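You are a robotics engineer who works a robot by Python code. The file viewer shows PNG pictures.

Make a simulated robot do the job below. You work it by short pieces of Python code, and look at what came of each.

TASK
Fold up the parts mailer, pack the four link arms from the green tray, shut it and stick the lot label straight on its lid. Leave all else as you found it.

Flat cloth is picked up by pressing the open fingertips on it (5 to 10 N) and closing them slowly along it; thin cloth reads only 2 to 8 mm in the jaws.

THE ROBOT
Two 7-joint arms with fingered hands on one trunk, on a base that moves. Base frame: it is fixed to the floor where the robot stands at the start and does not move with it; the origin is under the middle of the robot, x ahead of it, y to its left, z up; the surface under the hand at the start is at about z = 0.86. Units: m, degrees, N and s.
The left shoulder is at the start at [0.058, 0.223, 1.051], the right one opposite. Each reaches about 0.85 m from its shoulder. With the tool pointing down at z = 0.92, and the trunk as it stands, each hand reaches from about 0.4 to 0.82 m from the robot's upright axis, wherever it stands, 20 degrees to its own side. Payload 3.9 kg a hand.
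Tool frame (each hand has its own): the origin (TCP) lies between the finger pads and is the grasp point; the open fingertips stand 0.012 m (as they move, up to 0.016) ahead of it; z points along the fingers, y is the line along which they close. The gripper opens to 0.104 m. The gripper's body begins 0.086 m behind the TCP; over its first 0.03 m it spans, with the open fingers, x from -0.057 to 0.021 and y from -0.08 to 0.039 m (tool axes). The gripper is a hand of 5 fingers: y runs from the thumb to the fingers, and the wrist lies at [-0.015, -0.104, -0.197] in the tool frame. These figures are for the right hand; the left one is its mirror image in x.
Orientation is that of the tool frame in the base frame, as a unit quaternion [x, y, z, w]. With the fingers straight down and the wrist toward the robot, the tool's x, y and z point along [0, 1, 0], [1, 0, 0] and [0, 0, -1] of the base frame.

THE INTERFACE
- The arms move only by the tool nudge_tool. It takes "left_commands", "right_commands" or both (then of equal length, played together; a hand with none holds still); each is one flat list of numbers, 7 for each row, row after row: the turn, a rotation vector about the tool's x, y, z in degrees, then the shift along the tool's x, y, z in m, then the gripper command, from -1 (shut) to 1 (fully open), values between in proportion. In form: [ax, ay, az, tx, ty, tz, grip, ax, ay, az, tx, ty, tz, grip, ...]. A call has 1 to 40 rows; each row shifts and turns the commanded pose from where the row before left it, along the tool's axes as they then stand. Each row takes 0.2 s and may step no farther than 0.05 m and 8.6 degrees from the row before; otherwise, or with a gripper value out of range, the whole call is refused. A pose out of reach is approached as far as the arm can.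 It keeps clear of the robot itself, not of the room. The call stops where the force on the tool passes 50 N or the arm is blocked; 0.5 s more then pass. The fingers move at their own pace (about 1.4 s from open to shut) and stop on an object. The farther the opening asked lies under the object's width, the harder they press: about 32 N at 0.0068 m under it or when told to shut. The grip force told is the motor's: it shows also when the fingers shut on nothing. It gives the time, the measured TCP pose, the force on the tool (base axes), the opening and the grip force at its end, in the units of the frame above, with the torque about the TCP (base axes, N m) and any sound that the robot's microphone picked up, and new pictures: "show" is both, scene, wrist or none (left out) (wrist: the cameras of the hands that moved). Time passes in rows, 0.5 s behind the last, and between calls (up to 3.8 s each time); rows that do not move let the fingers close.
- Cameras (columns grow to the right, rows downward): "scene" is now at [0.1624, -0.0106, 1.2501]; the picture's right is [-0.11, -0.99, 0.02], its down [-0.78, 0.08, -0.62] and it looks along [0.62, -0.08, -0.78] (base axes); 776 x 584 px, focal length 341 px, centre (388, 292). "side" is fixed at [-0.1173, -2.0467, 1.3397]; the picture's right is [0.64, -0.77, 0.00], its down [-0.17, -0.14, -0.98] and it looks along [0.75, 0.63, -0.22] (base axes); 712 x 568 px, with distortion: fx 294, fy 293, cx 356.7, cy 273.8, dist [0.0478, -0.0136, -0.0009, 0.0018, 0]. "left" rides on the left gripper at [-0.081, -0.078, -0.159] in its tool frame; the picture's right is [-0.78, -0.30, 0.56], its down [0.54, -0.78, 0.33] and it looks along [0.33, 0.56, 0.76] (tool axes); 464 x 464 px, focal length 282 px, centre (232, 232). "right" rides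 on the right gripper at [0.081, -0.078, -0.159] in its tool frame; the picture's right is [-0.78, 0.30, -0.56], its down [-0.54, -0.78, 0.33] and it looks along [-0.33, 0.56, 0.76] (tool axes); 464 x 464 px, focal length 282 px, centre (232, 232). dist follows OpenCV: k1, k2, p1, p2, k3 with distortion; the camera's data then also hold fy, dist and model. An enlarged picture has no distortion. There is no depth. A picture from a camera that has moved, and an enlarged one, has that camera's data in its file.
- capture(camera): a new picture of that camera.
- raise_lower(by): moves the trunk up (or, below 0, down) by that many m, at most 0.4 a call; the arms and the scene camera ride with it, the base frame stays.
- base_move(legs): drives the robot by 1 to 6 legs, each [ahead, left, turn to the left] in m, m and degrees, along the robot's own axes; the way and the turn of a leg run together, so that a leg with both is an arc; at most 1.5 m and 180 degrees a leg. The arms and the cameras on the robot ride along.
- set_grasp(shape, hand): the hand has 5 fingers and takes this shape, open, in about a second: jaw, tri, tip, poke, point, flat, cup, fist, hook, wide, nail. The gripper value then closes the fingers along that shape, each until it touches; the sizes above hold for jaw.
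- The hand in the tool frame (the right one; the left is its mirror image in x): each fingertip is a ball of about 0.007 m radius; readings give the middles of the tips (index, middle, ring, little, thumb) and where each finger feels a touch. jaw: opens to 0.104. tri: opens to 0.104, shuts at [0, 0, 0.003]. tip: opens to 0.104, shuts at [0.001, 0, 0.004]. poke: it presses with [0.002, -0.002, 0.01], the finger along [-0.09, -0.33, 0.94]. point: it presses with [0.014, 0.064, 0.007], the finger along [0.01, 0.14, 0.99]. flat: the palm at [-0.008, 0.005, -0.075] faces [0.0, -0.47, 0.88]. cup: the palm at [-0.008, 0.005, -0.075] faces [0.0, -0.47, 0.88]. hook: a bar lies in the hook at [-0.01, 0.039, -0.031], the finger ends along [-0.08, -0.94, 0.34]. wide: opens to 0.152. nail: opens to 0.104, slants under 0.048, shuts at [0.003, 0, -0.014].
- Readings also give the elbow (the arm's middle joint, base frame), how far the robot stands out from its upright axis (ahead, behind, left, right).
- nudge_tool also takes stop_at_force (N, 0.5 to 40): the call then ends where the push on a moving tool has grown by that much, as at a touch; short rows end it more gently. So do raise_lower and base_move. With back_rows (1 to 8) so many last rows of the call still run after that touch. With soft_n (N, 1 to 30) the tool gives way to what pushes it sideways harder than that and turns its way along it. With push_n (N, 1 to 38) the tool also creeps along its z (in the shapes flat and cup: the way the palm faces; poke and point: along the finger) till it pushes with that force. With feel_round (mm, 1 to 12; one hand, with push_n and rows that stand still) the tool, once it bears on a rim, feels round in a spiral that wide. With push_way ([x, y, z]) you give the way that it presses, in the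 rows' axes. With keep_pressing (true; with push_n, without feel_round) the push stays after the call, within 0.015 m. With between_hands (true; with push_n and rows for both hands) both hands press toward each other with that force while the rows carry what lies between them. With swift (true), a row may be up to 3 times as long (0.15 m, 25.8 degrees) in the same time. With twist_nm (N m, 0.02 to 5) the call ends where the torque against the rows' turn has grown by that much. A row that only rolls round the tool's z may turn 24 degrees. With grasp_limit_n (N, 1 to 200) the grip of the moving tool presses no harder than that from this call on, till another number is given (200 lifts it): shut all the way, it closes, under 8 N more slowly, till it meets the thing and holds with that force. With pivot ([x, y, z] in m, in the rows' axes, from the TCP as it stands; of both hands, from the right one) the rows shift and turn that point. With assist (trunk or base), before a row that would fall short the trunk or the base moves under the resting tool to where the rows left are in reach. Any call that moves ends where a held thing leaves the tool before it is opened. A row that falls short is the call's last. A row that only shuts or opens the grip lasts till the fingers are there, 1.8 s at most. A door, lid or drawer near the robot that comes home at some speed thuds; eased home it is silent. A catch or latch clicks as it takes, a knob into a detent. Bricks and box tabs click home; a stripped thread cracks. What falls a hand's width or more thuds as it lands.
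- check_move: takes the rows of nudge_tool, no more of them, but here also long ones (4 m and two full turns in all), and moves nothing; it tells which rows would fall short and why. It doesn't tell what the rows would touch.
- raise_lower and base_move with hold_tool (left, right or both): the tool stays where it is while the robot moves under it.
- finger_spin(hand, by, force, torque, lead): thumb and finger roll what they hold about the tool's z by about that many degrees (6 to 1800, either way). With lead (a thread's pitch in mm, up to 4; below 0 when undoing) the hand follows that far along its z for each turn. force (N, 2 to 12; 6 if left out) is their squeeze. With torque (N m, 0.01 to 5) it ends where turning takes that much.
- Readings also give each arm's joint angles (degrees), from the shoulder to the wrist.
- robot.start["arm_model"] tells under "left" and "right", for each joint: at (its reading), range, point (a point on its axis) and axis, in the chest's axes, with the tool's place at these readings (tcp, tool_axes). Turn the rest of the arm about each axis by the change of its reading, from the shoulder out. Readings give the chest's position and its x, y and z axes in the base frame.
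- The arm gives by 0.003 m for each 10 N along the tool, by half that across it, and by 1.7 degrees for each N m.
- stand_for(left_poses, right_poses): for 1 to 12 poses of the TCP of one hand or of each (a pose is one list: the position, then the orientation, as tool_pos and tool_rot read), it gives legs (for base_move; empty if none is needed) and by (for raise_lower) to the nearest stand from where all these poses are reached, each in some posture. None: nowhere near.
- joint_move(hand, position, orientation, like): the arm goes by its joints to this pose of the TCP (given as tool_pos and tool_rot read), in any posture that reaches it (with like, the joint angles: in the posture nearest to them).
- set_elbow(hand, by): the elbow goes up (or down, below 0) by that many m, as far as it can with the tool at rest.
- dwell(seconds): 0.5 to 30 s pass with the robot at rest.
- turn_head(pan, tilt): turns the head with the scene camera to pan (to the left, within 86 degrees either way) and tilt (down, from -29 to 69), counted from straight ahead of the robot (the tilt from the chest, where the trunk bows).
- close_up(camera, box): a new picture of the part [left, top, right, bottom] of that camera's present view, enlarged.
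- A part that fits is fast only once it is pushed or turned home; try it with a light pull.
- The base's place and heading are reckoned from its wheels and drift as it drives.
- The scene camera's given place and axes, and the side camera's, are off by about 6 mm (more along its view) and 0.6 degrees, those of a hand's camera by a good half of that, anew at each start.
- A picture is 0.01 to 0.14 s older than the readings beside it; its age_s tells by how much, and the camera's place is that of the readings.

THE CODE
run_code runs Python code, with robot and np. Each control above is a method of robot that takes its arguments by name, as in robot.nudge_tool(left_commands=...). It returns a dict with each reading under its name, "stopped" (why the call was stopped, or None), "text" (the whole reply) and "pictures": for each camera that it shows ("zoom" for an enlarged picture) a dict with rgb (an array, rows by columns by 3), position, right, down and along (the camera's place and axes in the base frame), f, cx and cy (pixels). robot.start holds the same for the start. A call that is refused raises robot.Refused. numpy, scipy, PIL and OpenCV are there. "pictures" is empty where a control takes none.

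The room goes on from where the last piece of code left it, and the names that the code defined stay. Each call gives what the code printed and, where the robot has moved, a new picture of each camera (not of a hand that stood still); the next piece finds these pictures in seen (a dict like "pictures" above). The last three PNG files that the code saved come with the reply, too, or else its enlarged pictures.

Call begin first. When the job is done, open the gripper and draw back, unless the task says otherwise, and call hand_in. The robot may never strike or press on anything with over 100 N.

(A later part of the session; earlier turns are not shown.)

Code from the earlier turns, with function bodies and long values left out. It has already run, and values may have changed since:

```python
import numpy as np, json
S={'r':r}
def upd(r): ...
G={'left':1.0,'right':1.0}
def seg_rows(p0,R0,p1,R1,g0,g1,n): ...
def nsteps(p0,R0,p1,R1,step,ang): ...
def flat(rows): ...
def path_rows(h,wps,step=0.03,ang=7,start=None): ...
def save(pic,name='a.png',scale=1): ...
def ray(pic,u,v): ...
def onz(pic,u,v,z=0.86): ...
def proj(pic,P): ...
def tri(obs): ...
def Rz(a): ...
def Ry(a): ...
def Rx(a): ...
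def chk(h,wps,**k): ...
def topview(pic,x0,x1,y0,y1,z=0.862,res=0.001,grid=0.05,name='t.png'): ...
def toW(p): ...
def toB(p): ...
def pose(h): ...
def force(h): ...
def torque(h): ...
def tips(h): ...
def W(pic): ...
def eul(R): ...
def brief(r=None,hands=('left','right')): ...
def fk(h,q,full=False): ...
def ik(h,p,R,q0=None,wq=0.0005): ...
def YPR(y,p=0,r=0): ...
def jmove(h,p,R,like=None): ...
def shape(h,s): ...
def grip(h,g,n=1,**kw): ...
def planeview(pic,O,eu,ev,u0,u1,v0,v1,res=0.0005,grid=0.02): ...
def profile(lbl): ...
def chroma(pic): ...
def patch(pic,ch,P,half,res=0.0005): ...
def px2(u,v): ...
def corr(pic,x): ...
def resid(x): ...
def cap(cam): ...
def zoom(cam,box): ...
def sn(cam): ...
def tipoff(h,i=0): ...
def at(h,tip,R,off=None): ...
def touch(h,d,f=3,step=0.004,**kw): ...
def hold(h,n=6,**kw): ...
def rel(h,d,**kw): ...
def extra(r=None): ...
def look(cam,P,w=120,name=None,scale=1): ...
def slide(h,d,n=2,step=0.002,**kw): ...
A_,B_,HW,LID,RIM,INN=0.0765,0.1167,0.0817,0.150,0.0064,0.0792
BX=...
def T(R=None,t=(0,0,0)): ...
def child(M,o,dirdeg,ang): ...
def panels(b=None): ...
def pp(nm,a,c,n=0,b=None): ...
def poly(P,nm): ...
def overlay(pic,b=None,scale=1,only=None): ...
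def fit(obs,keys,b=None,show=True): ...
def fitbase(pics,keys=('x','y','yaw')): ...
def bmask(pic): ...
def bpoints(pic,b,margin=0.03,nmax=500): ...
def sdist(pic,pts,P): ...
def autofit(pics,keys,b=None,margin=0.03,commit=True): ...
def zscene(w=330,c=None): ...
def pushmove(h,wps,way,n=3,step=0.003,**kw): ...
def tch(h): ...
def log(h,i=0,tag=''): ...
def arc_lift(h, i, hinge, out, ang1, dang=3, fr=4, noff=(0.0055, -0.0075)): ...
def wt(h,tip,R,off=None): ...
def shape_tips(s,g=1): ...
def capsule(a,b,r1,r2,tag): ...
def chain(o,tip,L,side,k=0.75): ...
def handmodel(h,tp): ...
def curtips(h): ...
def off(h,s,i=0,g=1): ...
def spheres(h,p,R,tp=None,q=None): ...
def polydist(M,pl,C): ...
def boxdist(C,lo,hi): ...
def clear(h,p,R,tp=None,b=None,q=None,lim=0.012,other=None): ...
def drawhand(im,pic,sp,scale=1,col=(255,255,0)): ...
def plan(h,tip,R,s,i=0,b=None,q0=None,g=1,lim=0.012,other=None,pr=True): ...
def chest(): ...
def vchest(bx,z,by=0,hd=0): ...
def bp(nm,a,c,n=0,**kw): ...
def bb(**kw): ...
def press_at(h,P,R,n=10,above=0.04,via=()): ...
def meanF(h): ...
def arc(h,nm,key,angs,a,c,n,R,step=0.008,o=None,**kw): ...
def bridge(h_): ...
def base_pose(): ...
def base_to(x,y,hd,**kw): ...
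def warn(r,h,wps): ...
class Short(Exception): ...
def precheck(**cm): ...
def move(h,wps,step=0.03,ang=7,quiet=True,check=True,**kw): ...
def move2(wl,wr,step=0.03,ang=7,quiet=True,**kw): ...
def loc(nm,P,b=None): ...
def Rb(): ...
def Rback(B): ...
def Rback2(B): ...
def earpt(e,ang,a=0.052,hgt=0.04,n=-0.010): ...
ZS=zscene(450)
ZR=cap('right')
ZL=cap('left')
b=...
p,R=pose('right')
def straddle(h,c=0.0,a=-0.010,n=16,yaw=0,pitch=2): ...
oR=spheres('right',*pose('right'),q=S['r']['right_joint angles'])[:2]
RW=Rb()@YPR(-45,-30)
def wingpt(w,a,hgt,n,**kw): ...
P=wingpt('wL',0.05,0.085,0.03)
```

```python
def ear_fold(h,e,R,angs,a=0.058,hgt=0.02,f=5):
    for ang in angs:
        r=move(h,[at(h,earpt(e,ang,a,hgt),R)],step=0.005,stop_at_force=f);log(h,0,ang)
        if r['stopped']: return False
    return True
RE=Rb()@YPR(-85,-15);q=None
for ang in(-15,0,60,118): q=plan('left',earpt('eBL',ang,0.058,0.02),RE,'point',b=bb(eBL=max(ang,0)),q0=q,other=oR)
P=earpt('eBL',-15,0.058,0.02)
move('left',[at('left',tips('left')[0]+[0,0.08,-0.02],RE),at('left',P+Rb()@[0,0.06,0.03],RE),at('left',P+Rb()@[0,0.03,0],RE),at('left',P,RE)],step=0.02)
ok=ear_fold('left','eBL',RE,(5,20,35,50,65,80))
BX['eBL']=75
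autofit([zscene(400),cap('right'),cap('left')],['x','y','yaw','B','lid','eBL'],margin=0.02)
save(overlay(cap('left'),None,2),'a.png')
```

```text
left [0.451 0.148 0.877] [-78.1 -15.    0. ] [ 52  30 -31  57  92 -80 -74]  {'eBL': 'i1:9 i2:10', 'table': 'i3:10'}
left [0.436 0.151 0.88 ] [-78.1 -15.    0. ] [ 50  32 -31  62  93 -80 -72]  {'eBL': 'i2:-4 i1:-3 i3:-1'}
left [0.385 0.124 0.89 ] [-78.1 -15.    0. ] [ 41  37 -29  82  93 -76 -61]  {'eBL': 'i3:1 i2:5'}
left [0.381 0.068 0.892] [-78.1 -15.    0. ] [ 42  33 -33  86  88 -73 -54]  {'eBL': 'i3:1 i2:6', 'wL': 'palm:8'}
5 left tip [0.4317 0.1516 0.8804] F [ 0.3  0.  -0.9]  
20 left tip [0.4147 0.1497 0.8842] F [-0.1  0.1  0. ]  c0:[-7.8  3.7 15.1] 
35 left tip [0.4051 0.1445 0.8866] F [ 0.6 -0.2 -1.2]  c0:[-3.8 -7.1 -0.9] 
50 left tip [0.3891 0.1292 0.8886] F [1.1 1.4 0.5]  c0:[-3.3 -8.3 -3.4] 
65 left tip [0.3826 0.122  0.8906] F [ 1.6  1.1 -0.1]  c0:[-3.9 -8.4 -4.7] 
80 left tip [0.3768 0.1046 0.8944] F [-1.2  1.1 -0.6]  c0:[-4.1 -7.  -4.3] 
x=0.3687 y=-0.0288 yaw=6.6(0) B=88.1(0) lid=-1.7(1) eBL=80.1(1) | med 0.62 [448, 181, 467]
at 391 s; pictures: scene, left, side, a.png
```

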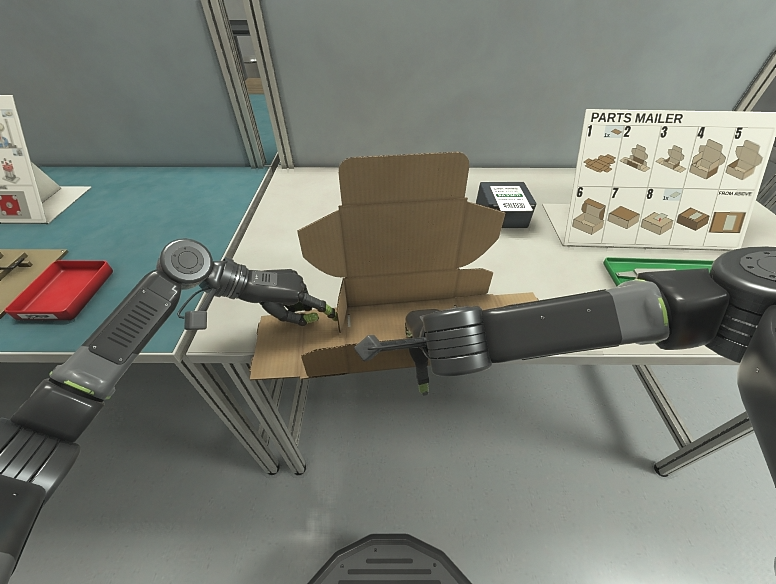

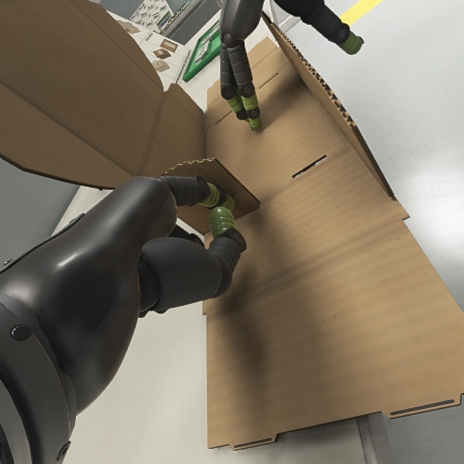

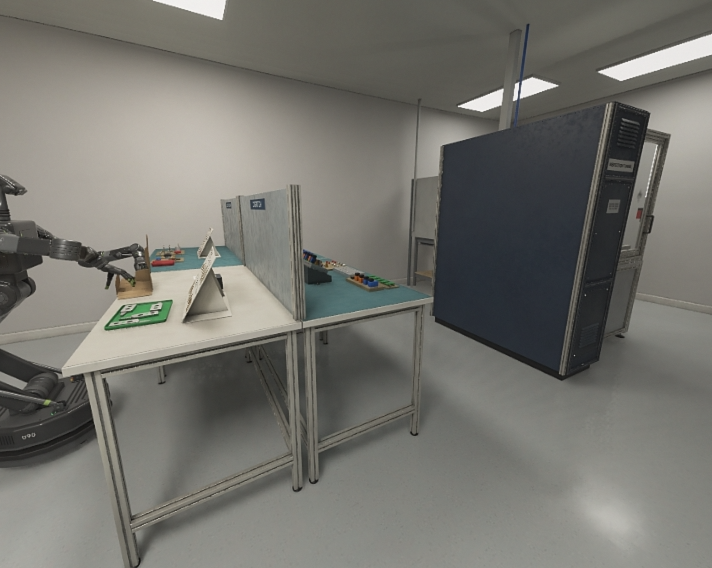

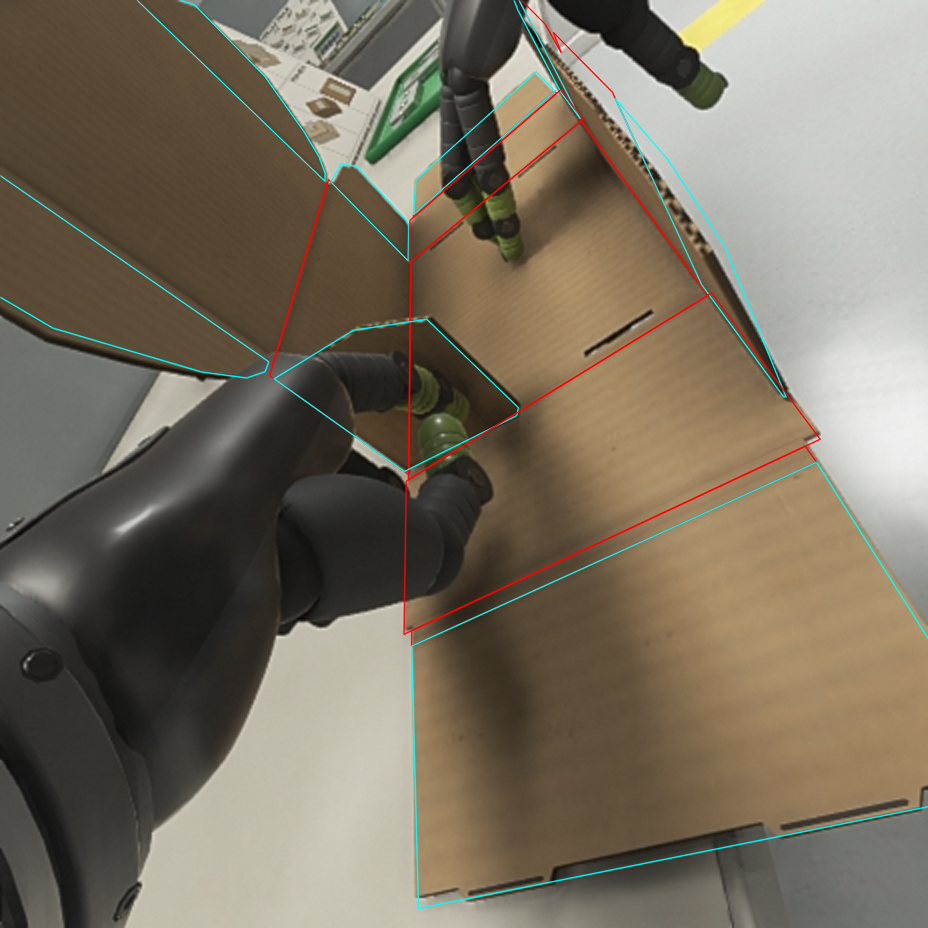

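```python
print(clear('left',*at('left',earpt('eBL',118,0.058,0.022),RE),b=bb(eBL=118)))
ok=ear_fold('left','eBL',RE,(95,108,119),hgt=0.024)
move('left',[at('left',earpt('eBL',a_,0.058,0.024),RE) for a_ in(100,80,65)],step=0.01)
rel('left',Rb()@[-0.02,0.04,0.02])
BX['eBL']=85;BX['F']=93
ZL=cap('left');ZS=zscene(330)
autofit([ZS,cap('right'),ZL],['x','y','yaw','B','lid','eBL','wL','F'],margin=0.015)
save(overlay(ZL,None,2),'a.png');save(overlay(ZS),'b.png')
```

```text
{'eBL': 'i3:1 i2:5', 'wL': 'palm:5 r1:8'}
95 left tip [0.3743 0.0904 0.8861] F [0.3 1.7 0.6]  c0:[ 5.4 -7.7 -3. ] 
108 left tip [0.3756 0.0787 0.8886] F [0.1 0.9 0.2]  c0:[ 5.4 -7.4 -3.4] 
119 left tip [0.3805 0.0657 0.8887] F [-0.2  0.1 -0.5]  c0:[ 4.  -6.6 -4.4] 
x=0.3698 y=-0.0294 yaw=6.7(0) B=88.9(0) lid=-2.8(1) eBL=78.6(1) wL=12.1(1) F=92.8(1) | med 0.7 [514, 248, 649]
at 397 s; pictures: scene, left, side, a.png, b.png
```

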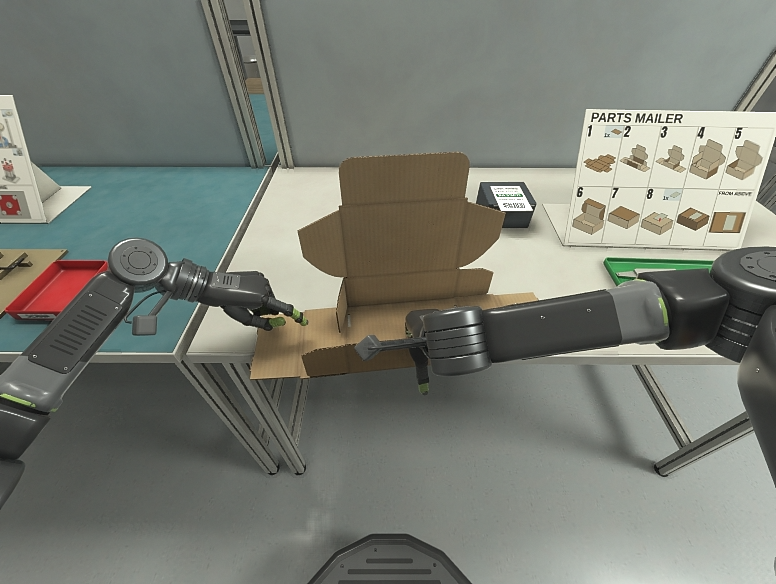

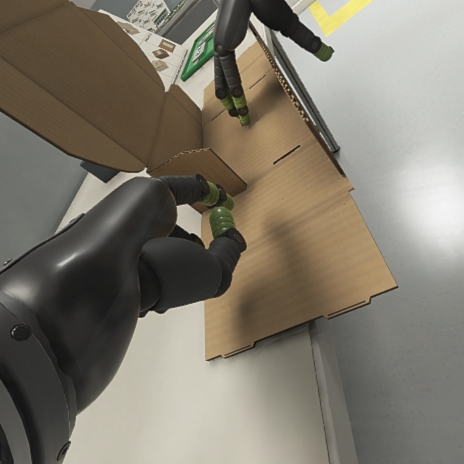

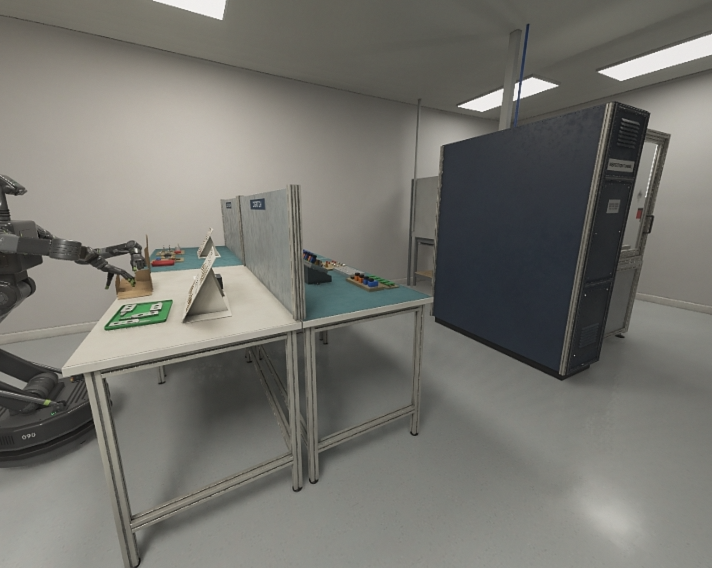

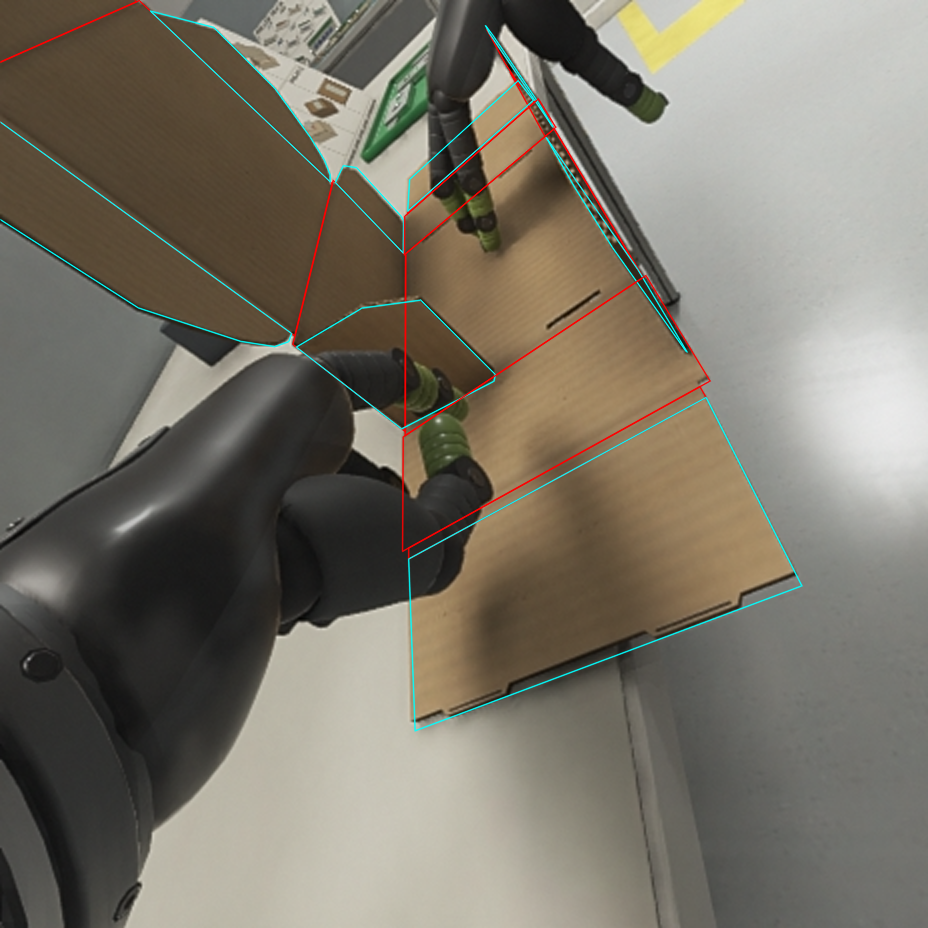

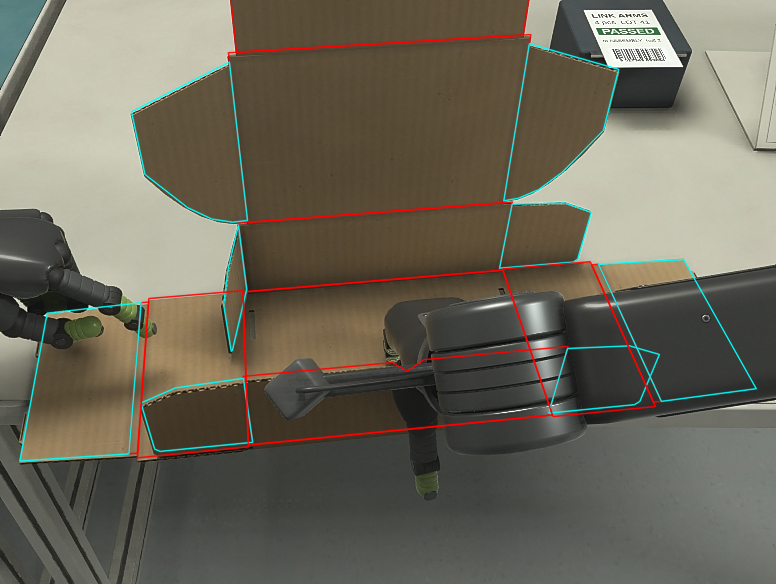

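```python
move('left',[at('left',earpt('eBL',70,0.058,0.024),RE),at('left',earpt('eBL',95,0.058,0.024),RE)],step=0.01)
ok=ear_fold('left','eBL',RE,(112,127),hgt=0.024)
move('left',[at('left',earpt('eBL',a_,0.058,0.024),RE) for a_ in(110,90,70)],step=0.01)
rel('left',Rb()@[-0.02,0.02,0.02])
# push the front wall outward by the root of its ear
RF=Rb()@YPR(-90,-15)
for F in(100,90,72): plan('left',bp('eFL',0.012,0.055,0.009,F=F),RF,'point',b=bb(F=min(F,93),eBL=86),other=oR)
move('left',[at('left',bp('eFL',0.022,0.055,0.025),RF)],step=0.01)
move('left',[at('left',bp('eFL',0.016,0.055,0.009,F=F),RF) for F in(92,82,73)],step=0.005,stop_at_force=5);log('left')
move('left',[at('left',bp('eFL',0.022,0.055,0.025),RF),at('left',bp('eFL',0.10,0.055,0.025),RF)],step=0.012)
BX['eBL']=86;BX['F']=83
ZL=cap('left');ZS=zscene(330)
autofit([ZS,cap('right'),ZL],['x','y','yaw','B','lid','eBL','wL','F','eFL'],margin=0.015)
save(overlay(ZL,None,2),'a.png');save(overlay(ZS),'b.png')
```

```text
112 left tip [0.3777 0.0695 0.8891] F [-0.1  1.4 -0.8]  c0:[ 5.2 -5.2 -3.6] 
127 left tip [0.3842 0.0603 0.8866] F [ 0.4  0.7 -0.4]  c0:[ 6.1 -6.4 -4.1] 
left [0.298 0.088 0.915] [-83.3 -15.    0. ] [ 35  45 -32 103  95 -72 -51]  {'eFL': 't2:-2 t3:-1 i3:9'}
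left [0.288 0.087 0.917] [-83.3 -15.    0. ] [ 34  46 -31 105  95 -72 -50]  {'F': 'i3:8', 'eFL': 't2:-6 t3:-6 i3:2'}
left [0.271 0.085 0.917] [-83.3 -15.    0. ] [ 32  48 -31 109  95 -70 -48]  {'F': 'i3:8', 'eFL': 't2:-2 t3:-1 i3:2'}
 left tip [0.2737 0.0903 0.9164] F [ 1.2  0.7 -0.9]  c0:[-5.4 -2.5  0.2] 
x=0.3686 y=-0.0296 yaw=6.8(0) B=87.8(0) lid=-1.7(1) eBL=89.5(0) wL=12.0(0) F=85.1(1) eFL=-2.8(1) | med 0.51 [546, 369, 621]
at 412 s; pictures: scene, left, side, a.png, b.png
```

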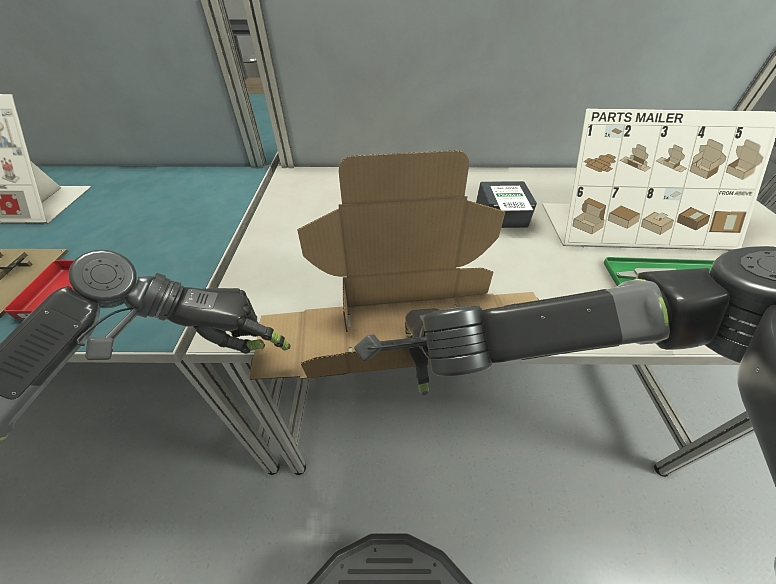

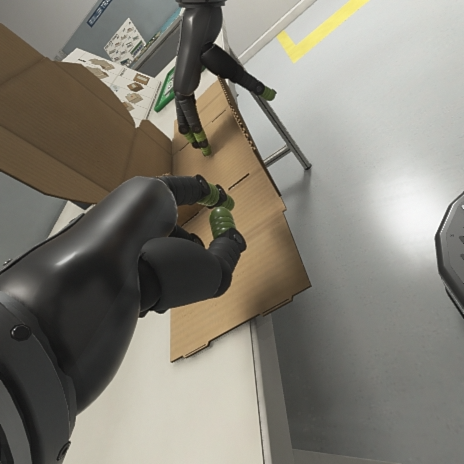

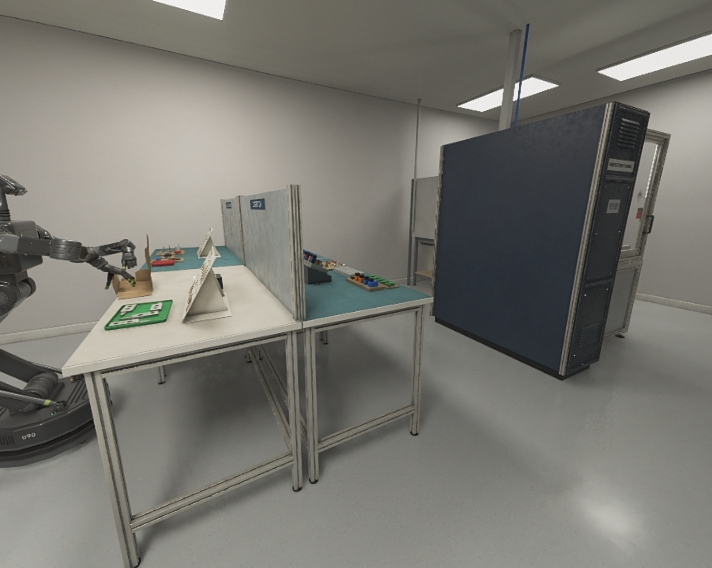

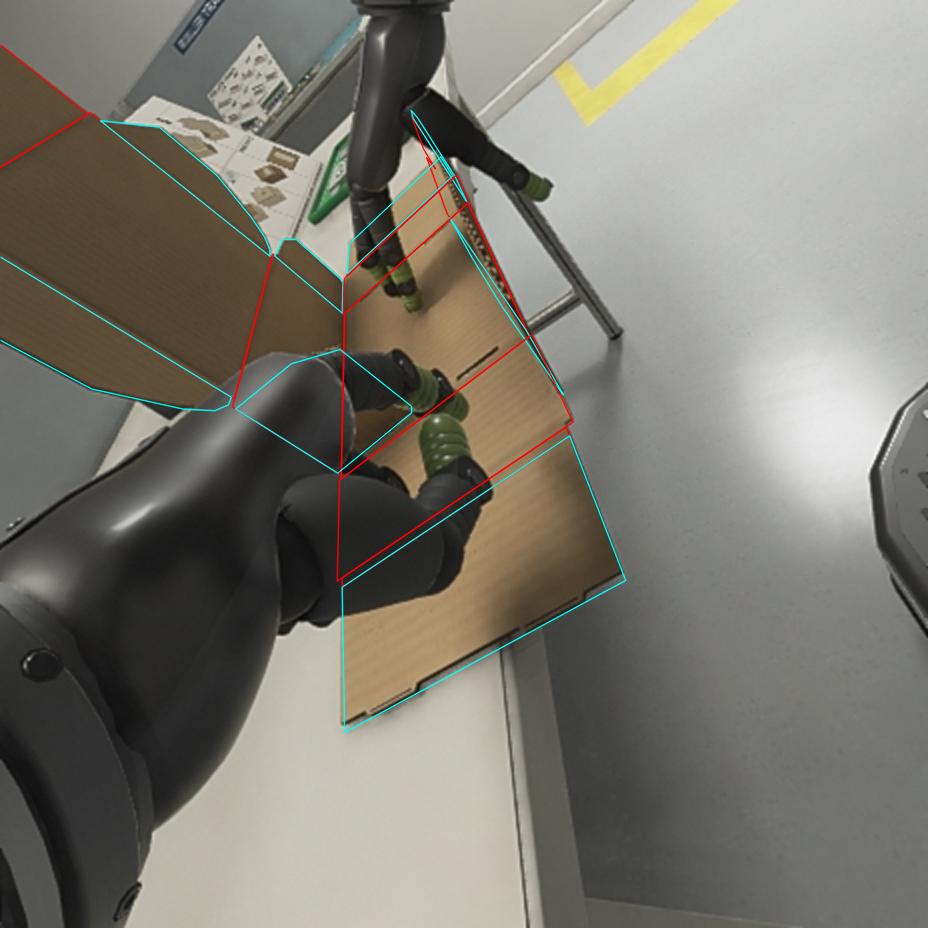

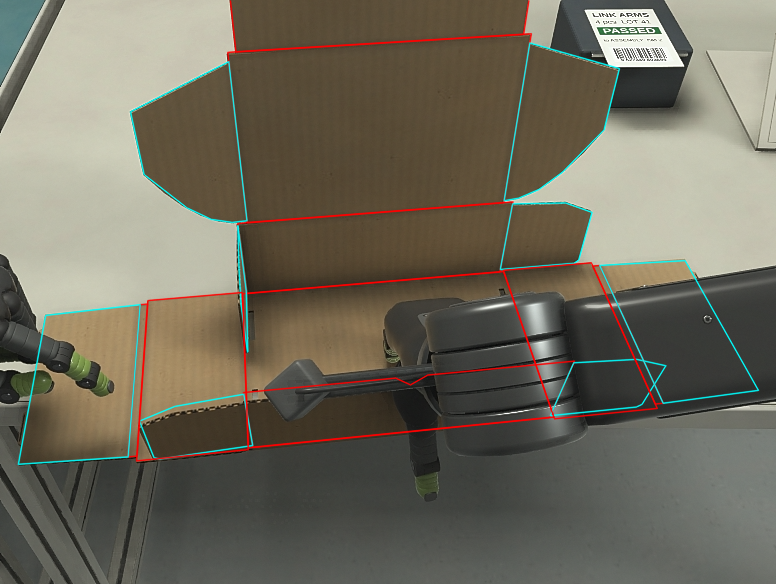

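```python
BX.update(F=84,eFL=0)
RE2=Rb()@YPR(-65,-15);q=None
for ang in(-15,0,60,90,125): q=plan('left',earpt('eFL',ang,0.058,0.02),RE2,'point',b=bb(eFL=max(ang,0)),q0=q,other=oR)
P=earpt('eFL',-18,0.058,0.02)
move('left',[at('left',bp('eFL',0.11,0.05,-0.03),RE2),at('left',P,RE2)],step=0.015)
ok=ear_fold('left','eFL',RE2,(5,20,35,50,65,80))
print(ok)
if ok: ok=ear_fold('left','eFL',RE2,(95,110,125),hgt=0.022)
move('left',[at('left',earpt('eFL',a_,0.058,0.022),RE2) for a_ in(110,90,70)],step=0.01)
rel('left',Rb()@[0,0.05,0.03])
BX['eFL']=87
ZL=cap('left');ZS=zscene(330)
autofit([ZS,cap('right'),ZL],['x','y','yaw','B','lid','eBL','wL','F','eFL'],margin=0.015)
save(overlay(ZL,None,2),'a.png');save(overlay(ZS),'b.png')
```

```text
left [0.247 0.124 0.879] [-58.2 -15.    0. ] [  2  60 -17 128  75 -47 -24]  {}
left [0.26  0.13  0.881] [-58.2 -15.    0. ] [  4  59 -18 125  77 -48 -27]  {'eFL': 'i2:0 i3:0 i1:2'}
left [0.317 0.116 0.887] [-58.2 -15.    0. ] [ 18  51 -24 116  76 -55 -27]  {'eFL': 'i3:1 i2:5'}
left [0.333 0.09  0.888] [-58.2 -15.    0. ] [ 23  46 -27 114  72 -58 -24]  {'eFL': 'i3:1 i2:6'}
left [0.333 0.055 0.887] [-58.2 -15.    0. ] [ 25  41 -30 115  65 -59 -19]  {'eFL': 'i3:1 i2:5'}
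5 left tip [0.2656 0.1335 0.8805] F [-0.9  0.3 -0.3]  
20 left tip [0.2805 0.1316 0.8825] F [-0.3 -0.1  0.1]  c0:[ 6.5 -3.5 -4.3] 
35 left tip [0.2962 0.1296 0.8863] F [-0.8  0.2  0.1]  c0:[ 6.7 -4.9 -4.2] 
50 left tip [0.3105 0.1233 0.884 ] F [-1.   0.3 -0.5]  c0:[ 7.8 -5.3 -2.4] 
65 left tip [0.3218 0.1139 0.8884] F [-0.8  1.5  0.1]  c0:[ 5.6 -5.  -3.9] 
80 left tip [0.3288 0.0977 0.8872] F [-0.4  0.9 -0.8]  c0:[-0.2 -9.1 -2.9] 
True
95 left tip [0.3355 0.0851 0.8889] F [ 0.3  1.2 -0.9]  c0:[-1.4 -8.5 -3.8] 
110 left tip [0.3328 0.0702 0.8914] F [0.4 1.  0.3]  c0:[ 0.3 -8.9 -4.2] 
125 left tip [0.3349 0.0558 0.8887] F [0.6 2.1 0.1]  c0:[ 0.4 -8.7 -2.8] 
x=0.3683 y=-0.0297 yaw=6.9(0) B=87.9(0) lid=-1.8(1) eBL=89.7(0) wL=11.2(0) F=69.0(14) eFL=90.9(4) | med 0.56 [529, 337, 643]
at 430 s; pictures: scene, left, side, a.png, b.png
```

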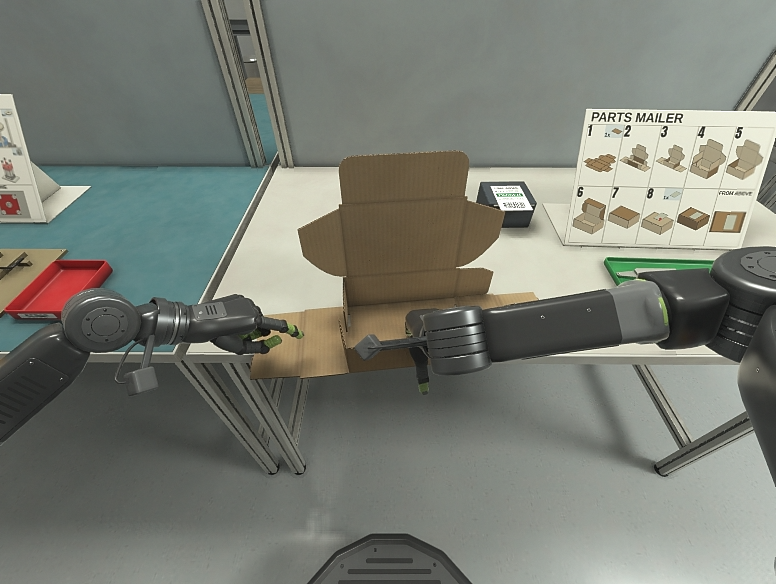

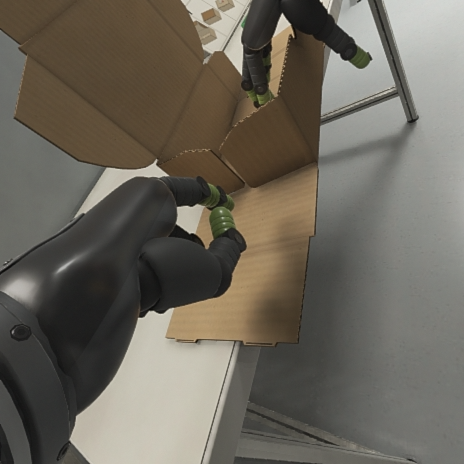

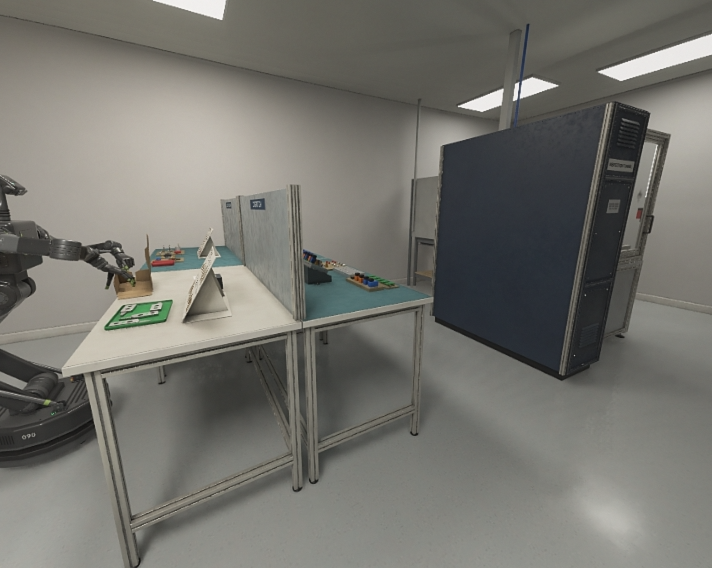

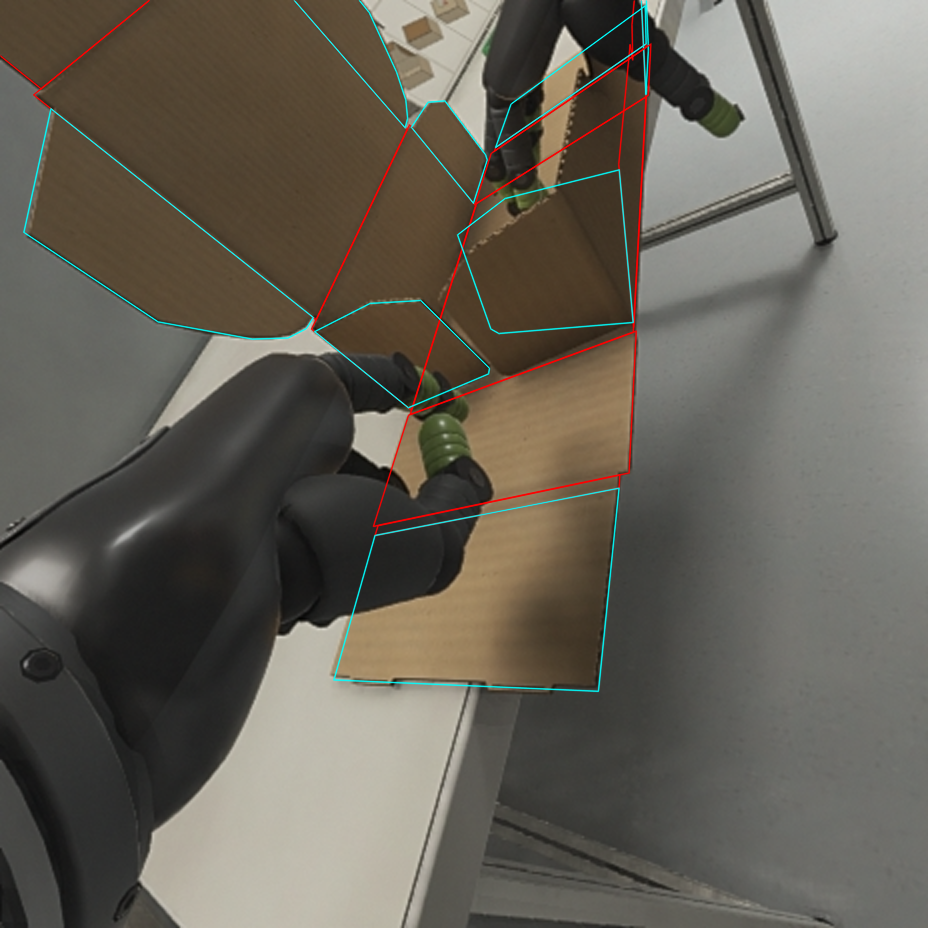

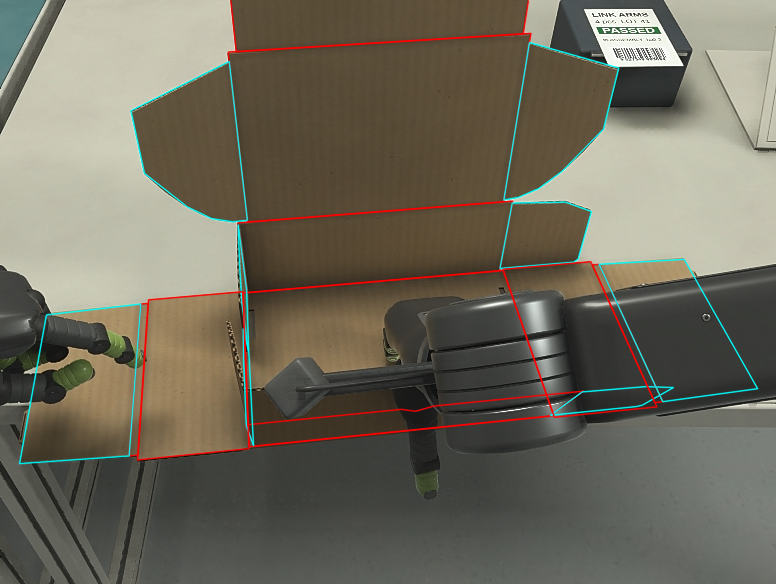

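```python
def h2(u,v): return (u/2-0.25,v/2-0.25)
BX['F']=90
BX.update(fit([(ZL,'F',(HW,-.1132),h2(557,190)),(ZL,'eFL',(.0715,.063),h2(440,295)),(ZL,'eFL',(.068,.003),h2(503,374)),(ZS,'eFL',(.0715,.063),(229,322)),(ZS,'F',(HW,-.1132),(247,390))],['F','eFL']))
def sidept(sg,s,z,x=0.): return bp('base',x,sg*(B_+s),z)
RS=Rb()@YPR(-45,-38);q=None
for A,n in((0,-0.024),(15,-0.018),(30,-0.012),(50,-0.010),(70,-0.010),(88,-0.010)):
    P=bp('sL',0.06,0.052,n,sL=A);q=plan('left',P,RS,'point',b=bb(sL=A),q0=q,other=oR)
def roll_pose(h,phi,xc=-0.010,rho=0.06,gap=0.0):
    sg=1 if h=='left' else -1;f=np.radians(phi);n=0.0095
    fs=-RIM-rho*np.sin(f)+n*np.cos(f);fz=HW+rho*np.cos(f)+n*np.sin(f)
    pit=np.interp(phi,[0,90,120,150,180],[-18,-18,-12,-6,0])
    if phi<90: d=0.083
    else: d=(0.0095+gap-fs)/np.cos(np.radians(pit))
    g=np.clip((d-0.015)/(0.1179-0.015)*2-1,-1,1)
    R=Rb()@YPR(-90*sg,pit);o=off(h,'jaw',1,g)
    return sidept(sg,fs,fz,xc+0.011)-R@o,R,g
for phi in(0,30,60,90,110,130,150,165,178):
    p,R,g=roll_pose('left',phi);b=bb(sL=90,rL=min(90,phi/2),iL=phi-min(90,phi/2),eFL=90,eBL=90)
    q,ep,er=ik('left',p,R,q);print(phi,round(g,2),q.round(),round(ep,3),clear('left',p,R,shape_tips('jaw',g),b,q,other=oR),clear('right',*pose('right'),b=b).get('iL'))
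```

```text
{'F': 85.7, 'eFL': 81.8} err mm 3.3
left [0.296 0.14  0.838] [-38.1 -38.    0. ] [ -8  56 -31 115  92   2 -52]  {'sL': 'i2:-7 i1:-7 i3:4', 'rL': 'i1:-8 i2:-8 i3:10', 'iL': 'l1:-7 r1:-6 i1:-6'}
left [0.295 0.142 0.86 ] [-38.1 -38.    0. ] [ -1  64 -40 119 107   8 -61]  {'sL': 'i2:-5 i1:-2 i3:0', 'rL': 'i1:-8 i2:-8 i3:5', 'iL': 'i1:-9 i2:-9 palm:-7'}
left [0.296 0.138 0.882] [-38.1 -38.    0. ] [  7  69 -47 123 119  12 -68]  {'sL': 'i2:-5 i3:-2 i1:2', 'rL': 'i2:-6 i1:-4 i3:2', 'iL': 'i1:-8 i2:-7 m1:8'}
left [0.297 0.126 0.902] [-38.1 -38.    0. ] [ 15  71 -55 126 131  16 -77]  {'sL': 'i2:0 i3:0 i1:8', 'rL': 'i2:1 i3:3 i1:4', 'iL': 'i2:2 i1:2 i3:8'}
left [0.299 0.11  0.915] [-38.1 -38.    0. ] [ 22  70 -61 129 140  19 -86]  {'sL': 'i3:1 i2:5', 'rL': 'i2:7 i3:8', 'iL': 'i2:10 i3:12'}
left [0.301 0.092 0.922] [-38.1 -38.    0. ] [ 28  68 -66 130 147  23 -92]  {'eFL': 'i3:2 i2:11', 'sL': 'i3:1 i2:9', 'rL': 'i2:12 i3:12'}
0 0.32 [ 82.  55. -80.  99. 126. -53. -54.] 0.0 {'iL': 'r2:-8 r3:-7 m3:-7'} None
30 0.32 [ 82.  51. -82.  99. 123. -50. -50.] 0.0 {'iL': 'm3:-7 i3:-6 m2:-5'} None
60 0.32 [ 81.  47. -83.  98. 121. -47. -49.] 0.0 {'iL': 'm3:-6 i3:-5 r3:-2'} None
90 0.26 [ 79.  45. -85.  96. 119. -44. -50.] 0.0 {'eFL': 't3:4', 'sL': 't3:1', 'rL': 't3:8', 'iL': 'm3:-4 i3:-4 r3:0'} None
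110 0.22 [ 80.  43. -88.  96. 115. -44. -47.] 0.0 {'eFL': 't3:4', 'sL': 't3:0 t2:11', 'iL': 'i3:-3 m3:-3 r3:1'} None
130 0.05 [ 81.  42. -90.  95. 112. -45. -44.] 0.0 {'eFL': 't3:4', 'eBL': 't3:12', 'sL': 't3:0 t2:12', 'iL': 'i3:-1 m3:-1 r3:2'} None
150 -0.23 [ 82.  41. -93.  94. 109. -46. -42.] 0.0 {'eFL': 't3:4', 'eBL': 't3:12', 'sL': 't3:0 t2:12', 'iL': 'i3:0 m3:0 r3:2'} None
165 -0.5 [ 83.  40. -94.  94. 107. -47. -40.] 0.0 {'eFL': 't3:4', 'eBL': 't3:11', 'sL': 't3:0', 'iL': 'i3:0 m3:0 r3:2'} None
178 -0.76 [ 84.  40. -96.  94. 106. -48. -38.] 0.0 {'eFL': 't3:4 i3:7 m3:9', 'eBL': 'm3:8 r3:8 l3:10', 'sL': 't3:0 i3:11 m3:11', 'iL': 'i3:0 m3:0 r3:2'} None
at 430 s; pictures: none, as the robot has not moved
```

```python
RS=Rb()@YPR(-25,-42);q=None
SP=((0,-0.026),(10,-0.021),(20,-0.016),(35,-0.012),(50,-0.010),(70,-0.010),(86,-0.010))
for A,n in SP:
    P=bp('sL',0.058,0.058,n,sL=A);q=plan('left',P,RS,'point',b=bb(sL=A),q0=q,other=oR)
P0_=bp('sL',0.058,0.058,-0.030)
move('left',[at('left',[0.27,0.2,0.94],Rb()@YPR(-45,-25)),at('left',P0_+[-0.06,0.0,0.06],RS),at('left',P0_+[-0.06,0,0],RS),at('left',P0_,RS)],step=0.02)
log('left')
for A,n in SP[1:5]:
    r=move('left',[at('left',bp('sL',0.058,0.058,n,sL=A),RS)],step=0.005,stop_at_force=8);log('left',0,A)
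    if r['stopped']: break
BX['sL']=A
ZL=cap('left');ZS=zscene(400)
autofit([ZS,cap('right'),ZL],['x','y','yaw','B','lid','sL','rL'],margin=0.02)
save(overlay(ZS),'b.png')
```

```text
left [0.29  0.137 0.836] [-18.1 -42.    0. ] [-28  10  -3 121  51 -15 -45]  {'sL': 'i2:-2 i1:-1 i3:7', 'rL': 'i2:4 i1:4', 'iL': 'i1:8 i2:9'}
left [0.29  0.14  0.851] [-18.1 -42.    0. ] [-29   9  -1 124  49 -19 -43]  {'sL': 'i2:-4 i1:-2 i3:3', 'rL': 'i2:1 i1:3 i3:11', 'iL': 'i1:6 i2:6'}
left [0.29  0.139 0.867] [-18.1 -42.    0. ] [-29   6   1 127  47 -23 -42]  {'sL': 'i2:-5 i1:-2 i3:-1', 'rL': 'i2:-1 i1:2 i3:8', 'iL': 'i2:4 i1:4'}
left [0.29  0.133 0.885] [-18.1 -42.    0. ] [-28   3   2 130  43 -28 -40]  {'sL': 'i2:-5 i3:-2 i1:-1', 'rL': 'i2:-2 i1:3 i3:6', 'iL': 'i2:2 i1:3 i3:12'}
left [0.291 0.124 0.9  ] [-18.1 -42.    0. ] [-27   0   1 133  40 -31 -38]  {'sL': 'i2:-1 i3:-1 i1:2', 'rL': 'i2:0 i1:5 i3:6', 'iL': 'i2:3 i1:5 i3:11'}
left [0.293 0.108 0.913] [-18.1 -42.    0. ] [-26  -4   0 135  35 -35 -38]  {'sL': 'i3:1 i2:3 i1:10', 'rL': 'i2:6 i3:8 i1:11', 'iL': 'i2:9 i1:12'}
left [0.295 0.093 0.919] [-18.1 -42.    0. ] [-26  -7  -2 135  32 -36 -38]  {'eFL': 'i3:5 i2:12', 'sL': 'i3:1 i2:6', 'rL': 'i2:11 i3:11'}
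 left tip [0.2881 0.1377 0.8331] F [ 0.3 -0.3  0.3]  
10 left tip [0.2907 0.1389 0.8503] F [-2.3 -0.5 -1.2]  c0:[-19.8   6.6  24.3] 
20 left tip [0.2885 0.1388 0.868 ] F [-0.8 -0.7 -1.9]  c0:[-19.9   5.7  23.1] 
35 left tip [0.2929 0.1348 0.8859] F [-1.   1.1 -1.3]  c0:[-20.9   2.5  24. ] 
50 left tip [0.2907 0.1228 0.8982] F [-0.6  1.5 -0.1]  c0:[-12.1  -0.2  15.4] 
x=0.3697 y=-0.0292 yaw=6.7(0) B=87.9(1) lid=-2.6(1) sL=49.3(1) rL=1.3(1) | med 0.71 [383, 343, 415]
at 440 s; pictures: scene, left, side, b.png
```

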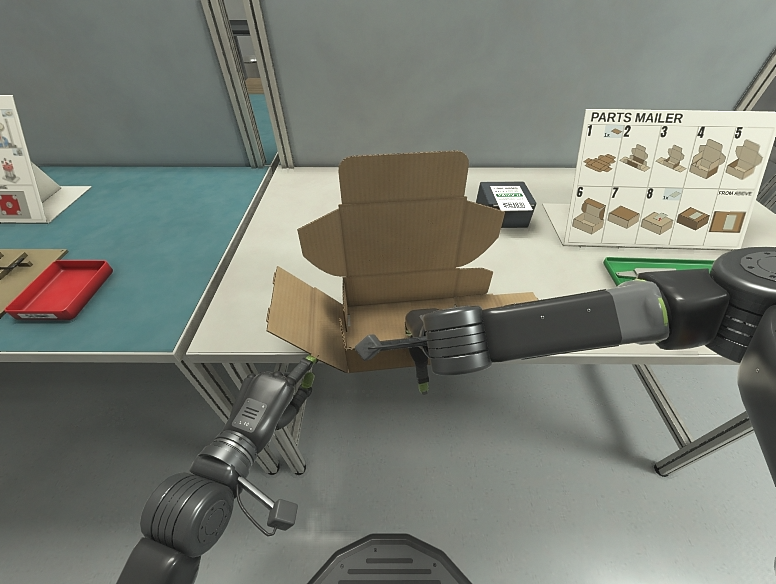

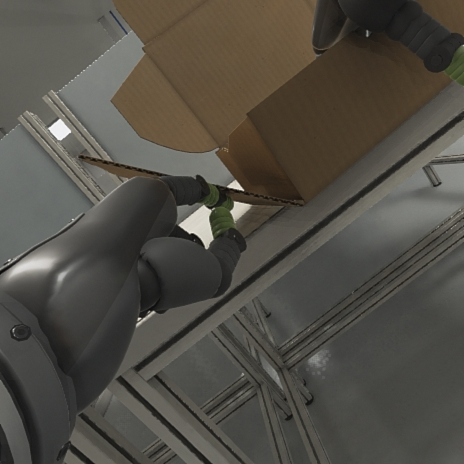

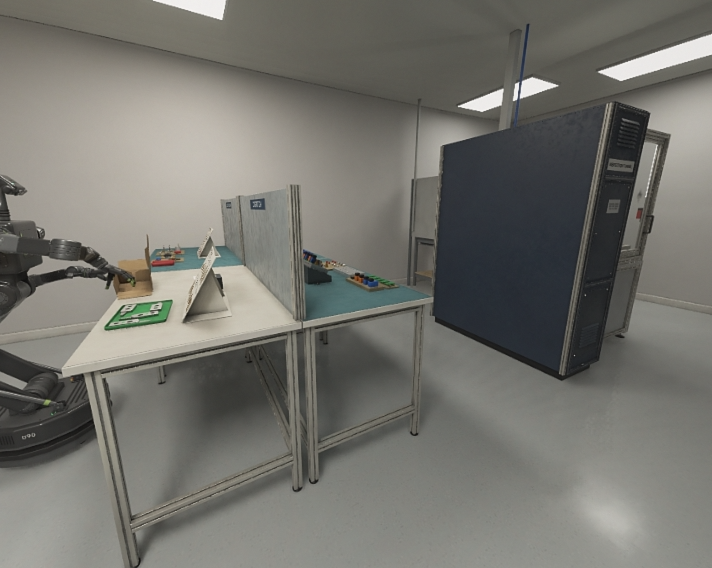

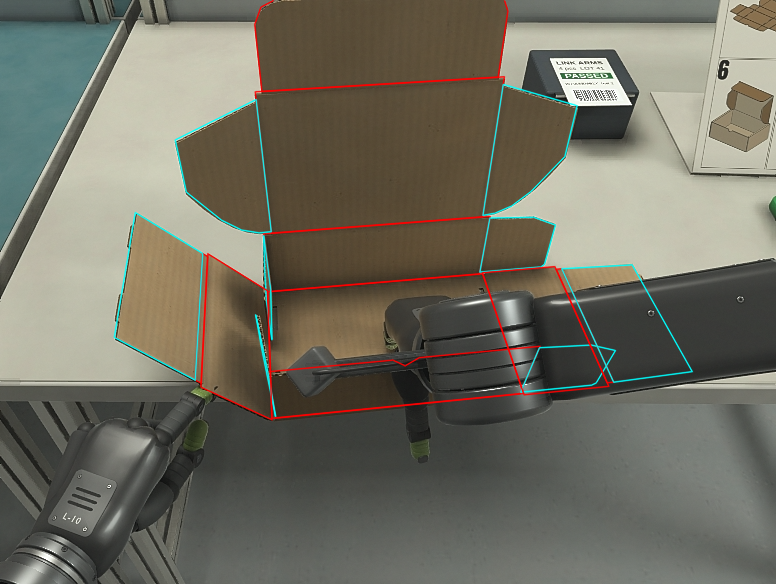

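```python
ims=[]
for A in(60,70,80,89):
    r=move('left',[at('left',bp('sL',0.058,0.055,-0.0095,sL=A),RS)],step=0.005,stop_at_force=5);log('left',0,A)
    ims.append(look('scene',sidept(1,0.01,0.1),170)['rgb'][::2,::2])
    if r['stopped']: break
save(np.hstack(ims),'a.png')
BX.update(sL=A,rL=0,eFL=90)
ZL=cap('left');ZS=zscene(400)
autofit([ZS,cap('right'),ZL],['x','y','yaw','B','lid','sL','wL'],margin=0.02)
save(overlay(ZS),'b.png')
```

```text
60 left tip [0.2974 0.1175 0.907 ] F [-0.4  1.7 -1. ]  c0:[-12.8  -3.   14.8] 
70 left tip [0.2969 0.109  0.9134] F [-0.1  2.1 -1. ]  c0:[-0.3 -4.9  5.3] 
80 left tip [0.2989 0.1019 0.916 ] F [-0.4  4.  -1.7]  c0:[ 1.5 -6.6  5.3] 
89 left tip [0.3024 0.0875 0.9246] F [ 0.1  2.7 -1.6]  c0:[ 5.4 -7.1  0.6] 
x=0.3685 y=-0.0308 yaw=7.3(0) B=86.1(1) lid=-3.0(1) sL=96.7(0) wL=13.1(1) | med 0.87 [390, 528, 241]
at 444 s; pictures: scene, left, side, a.png, b.png
```

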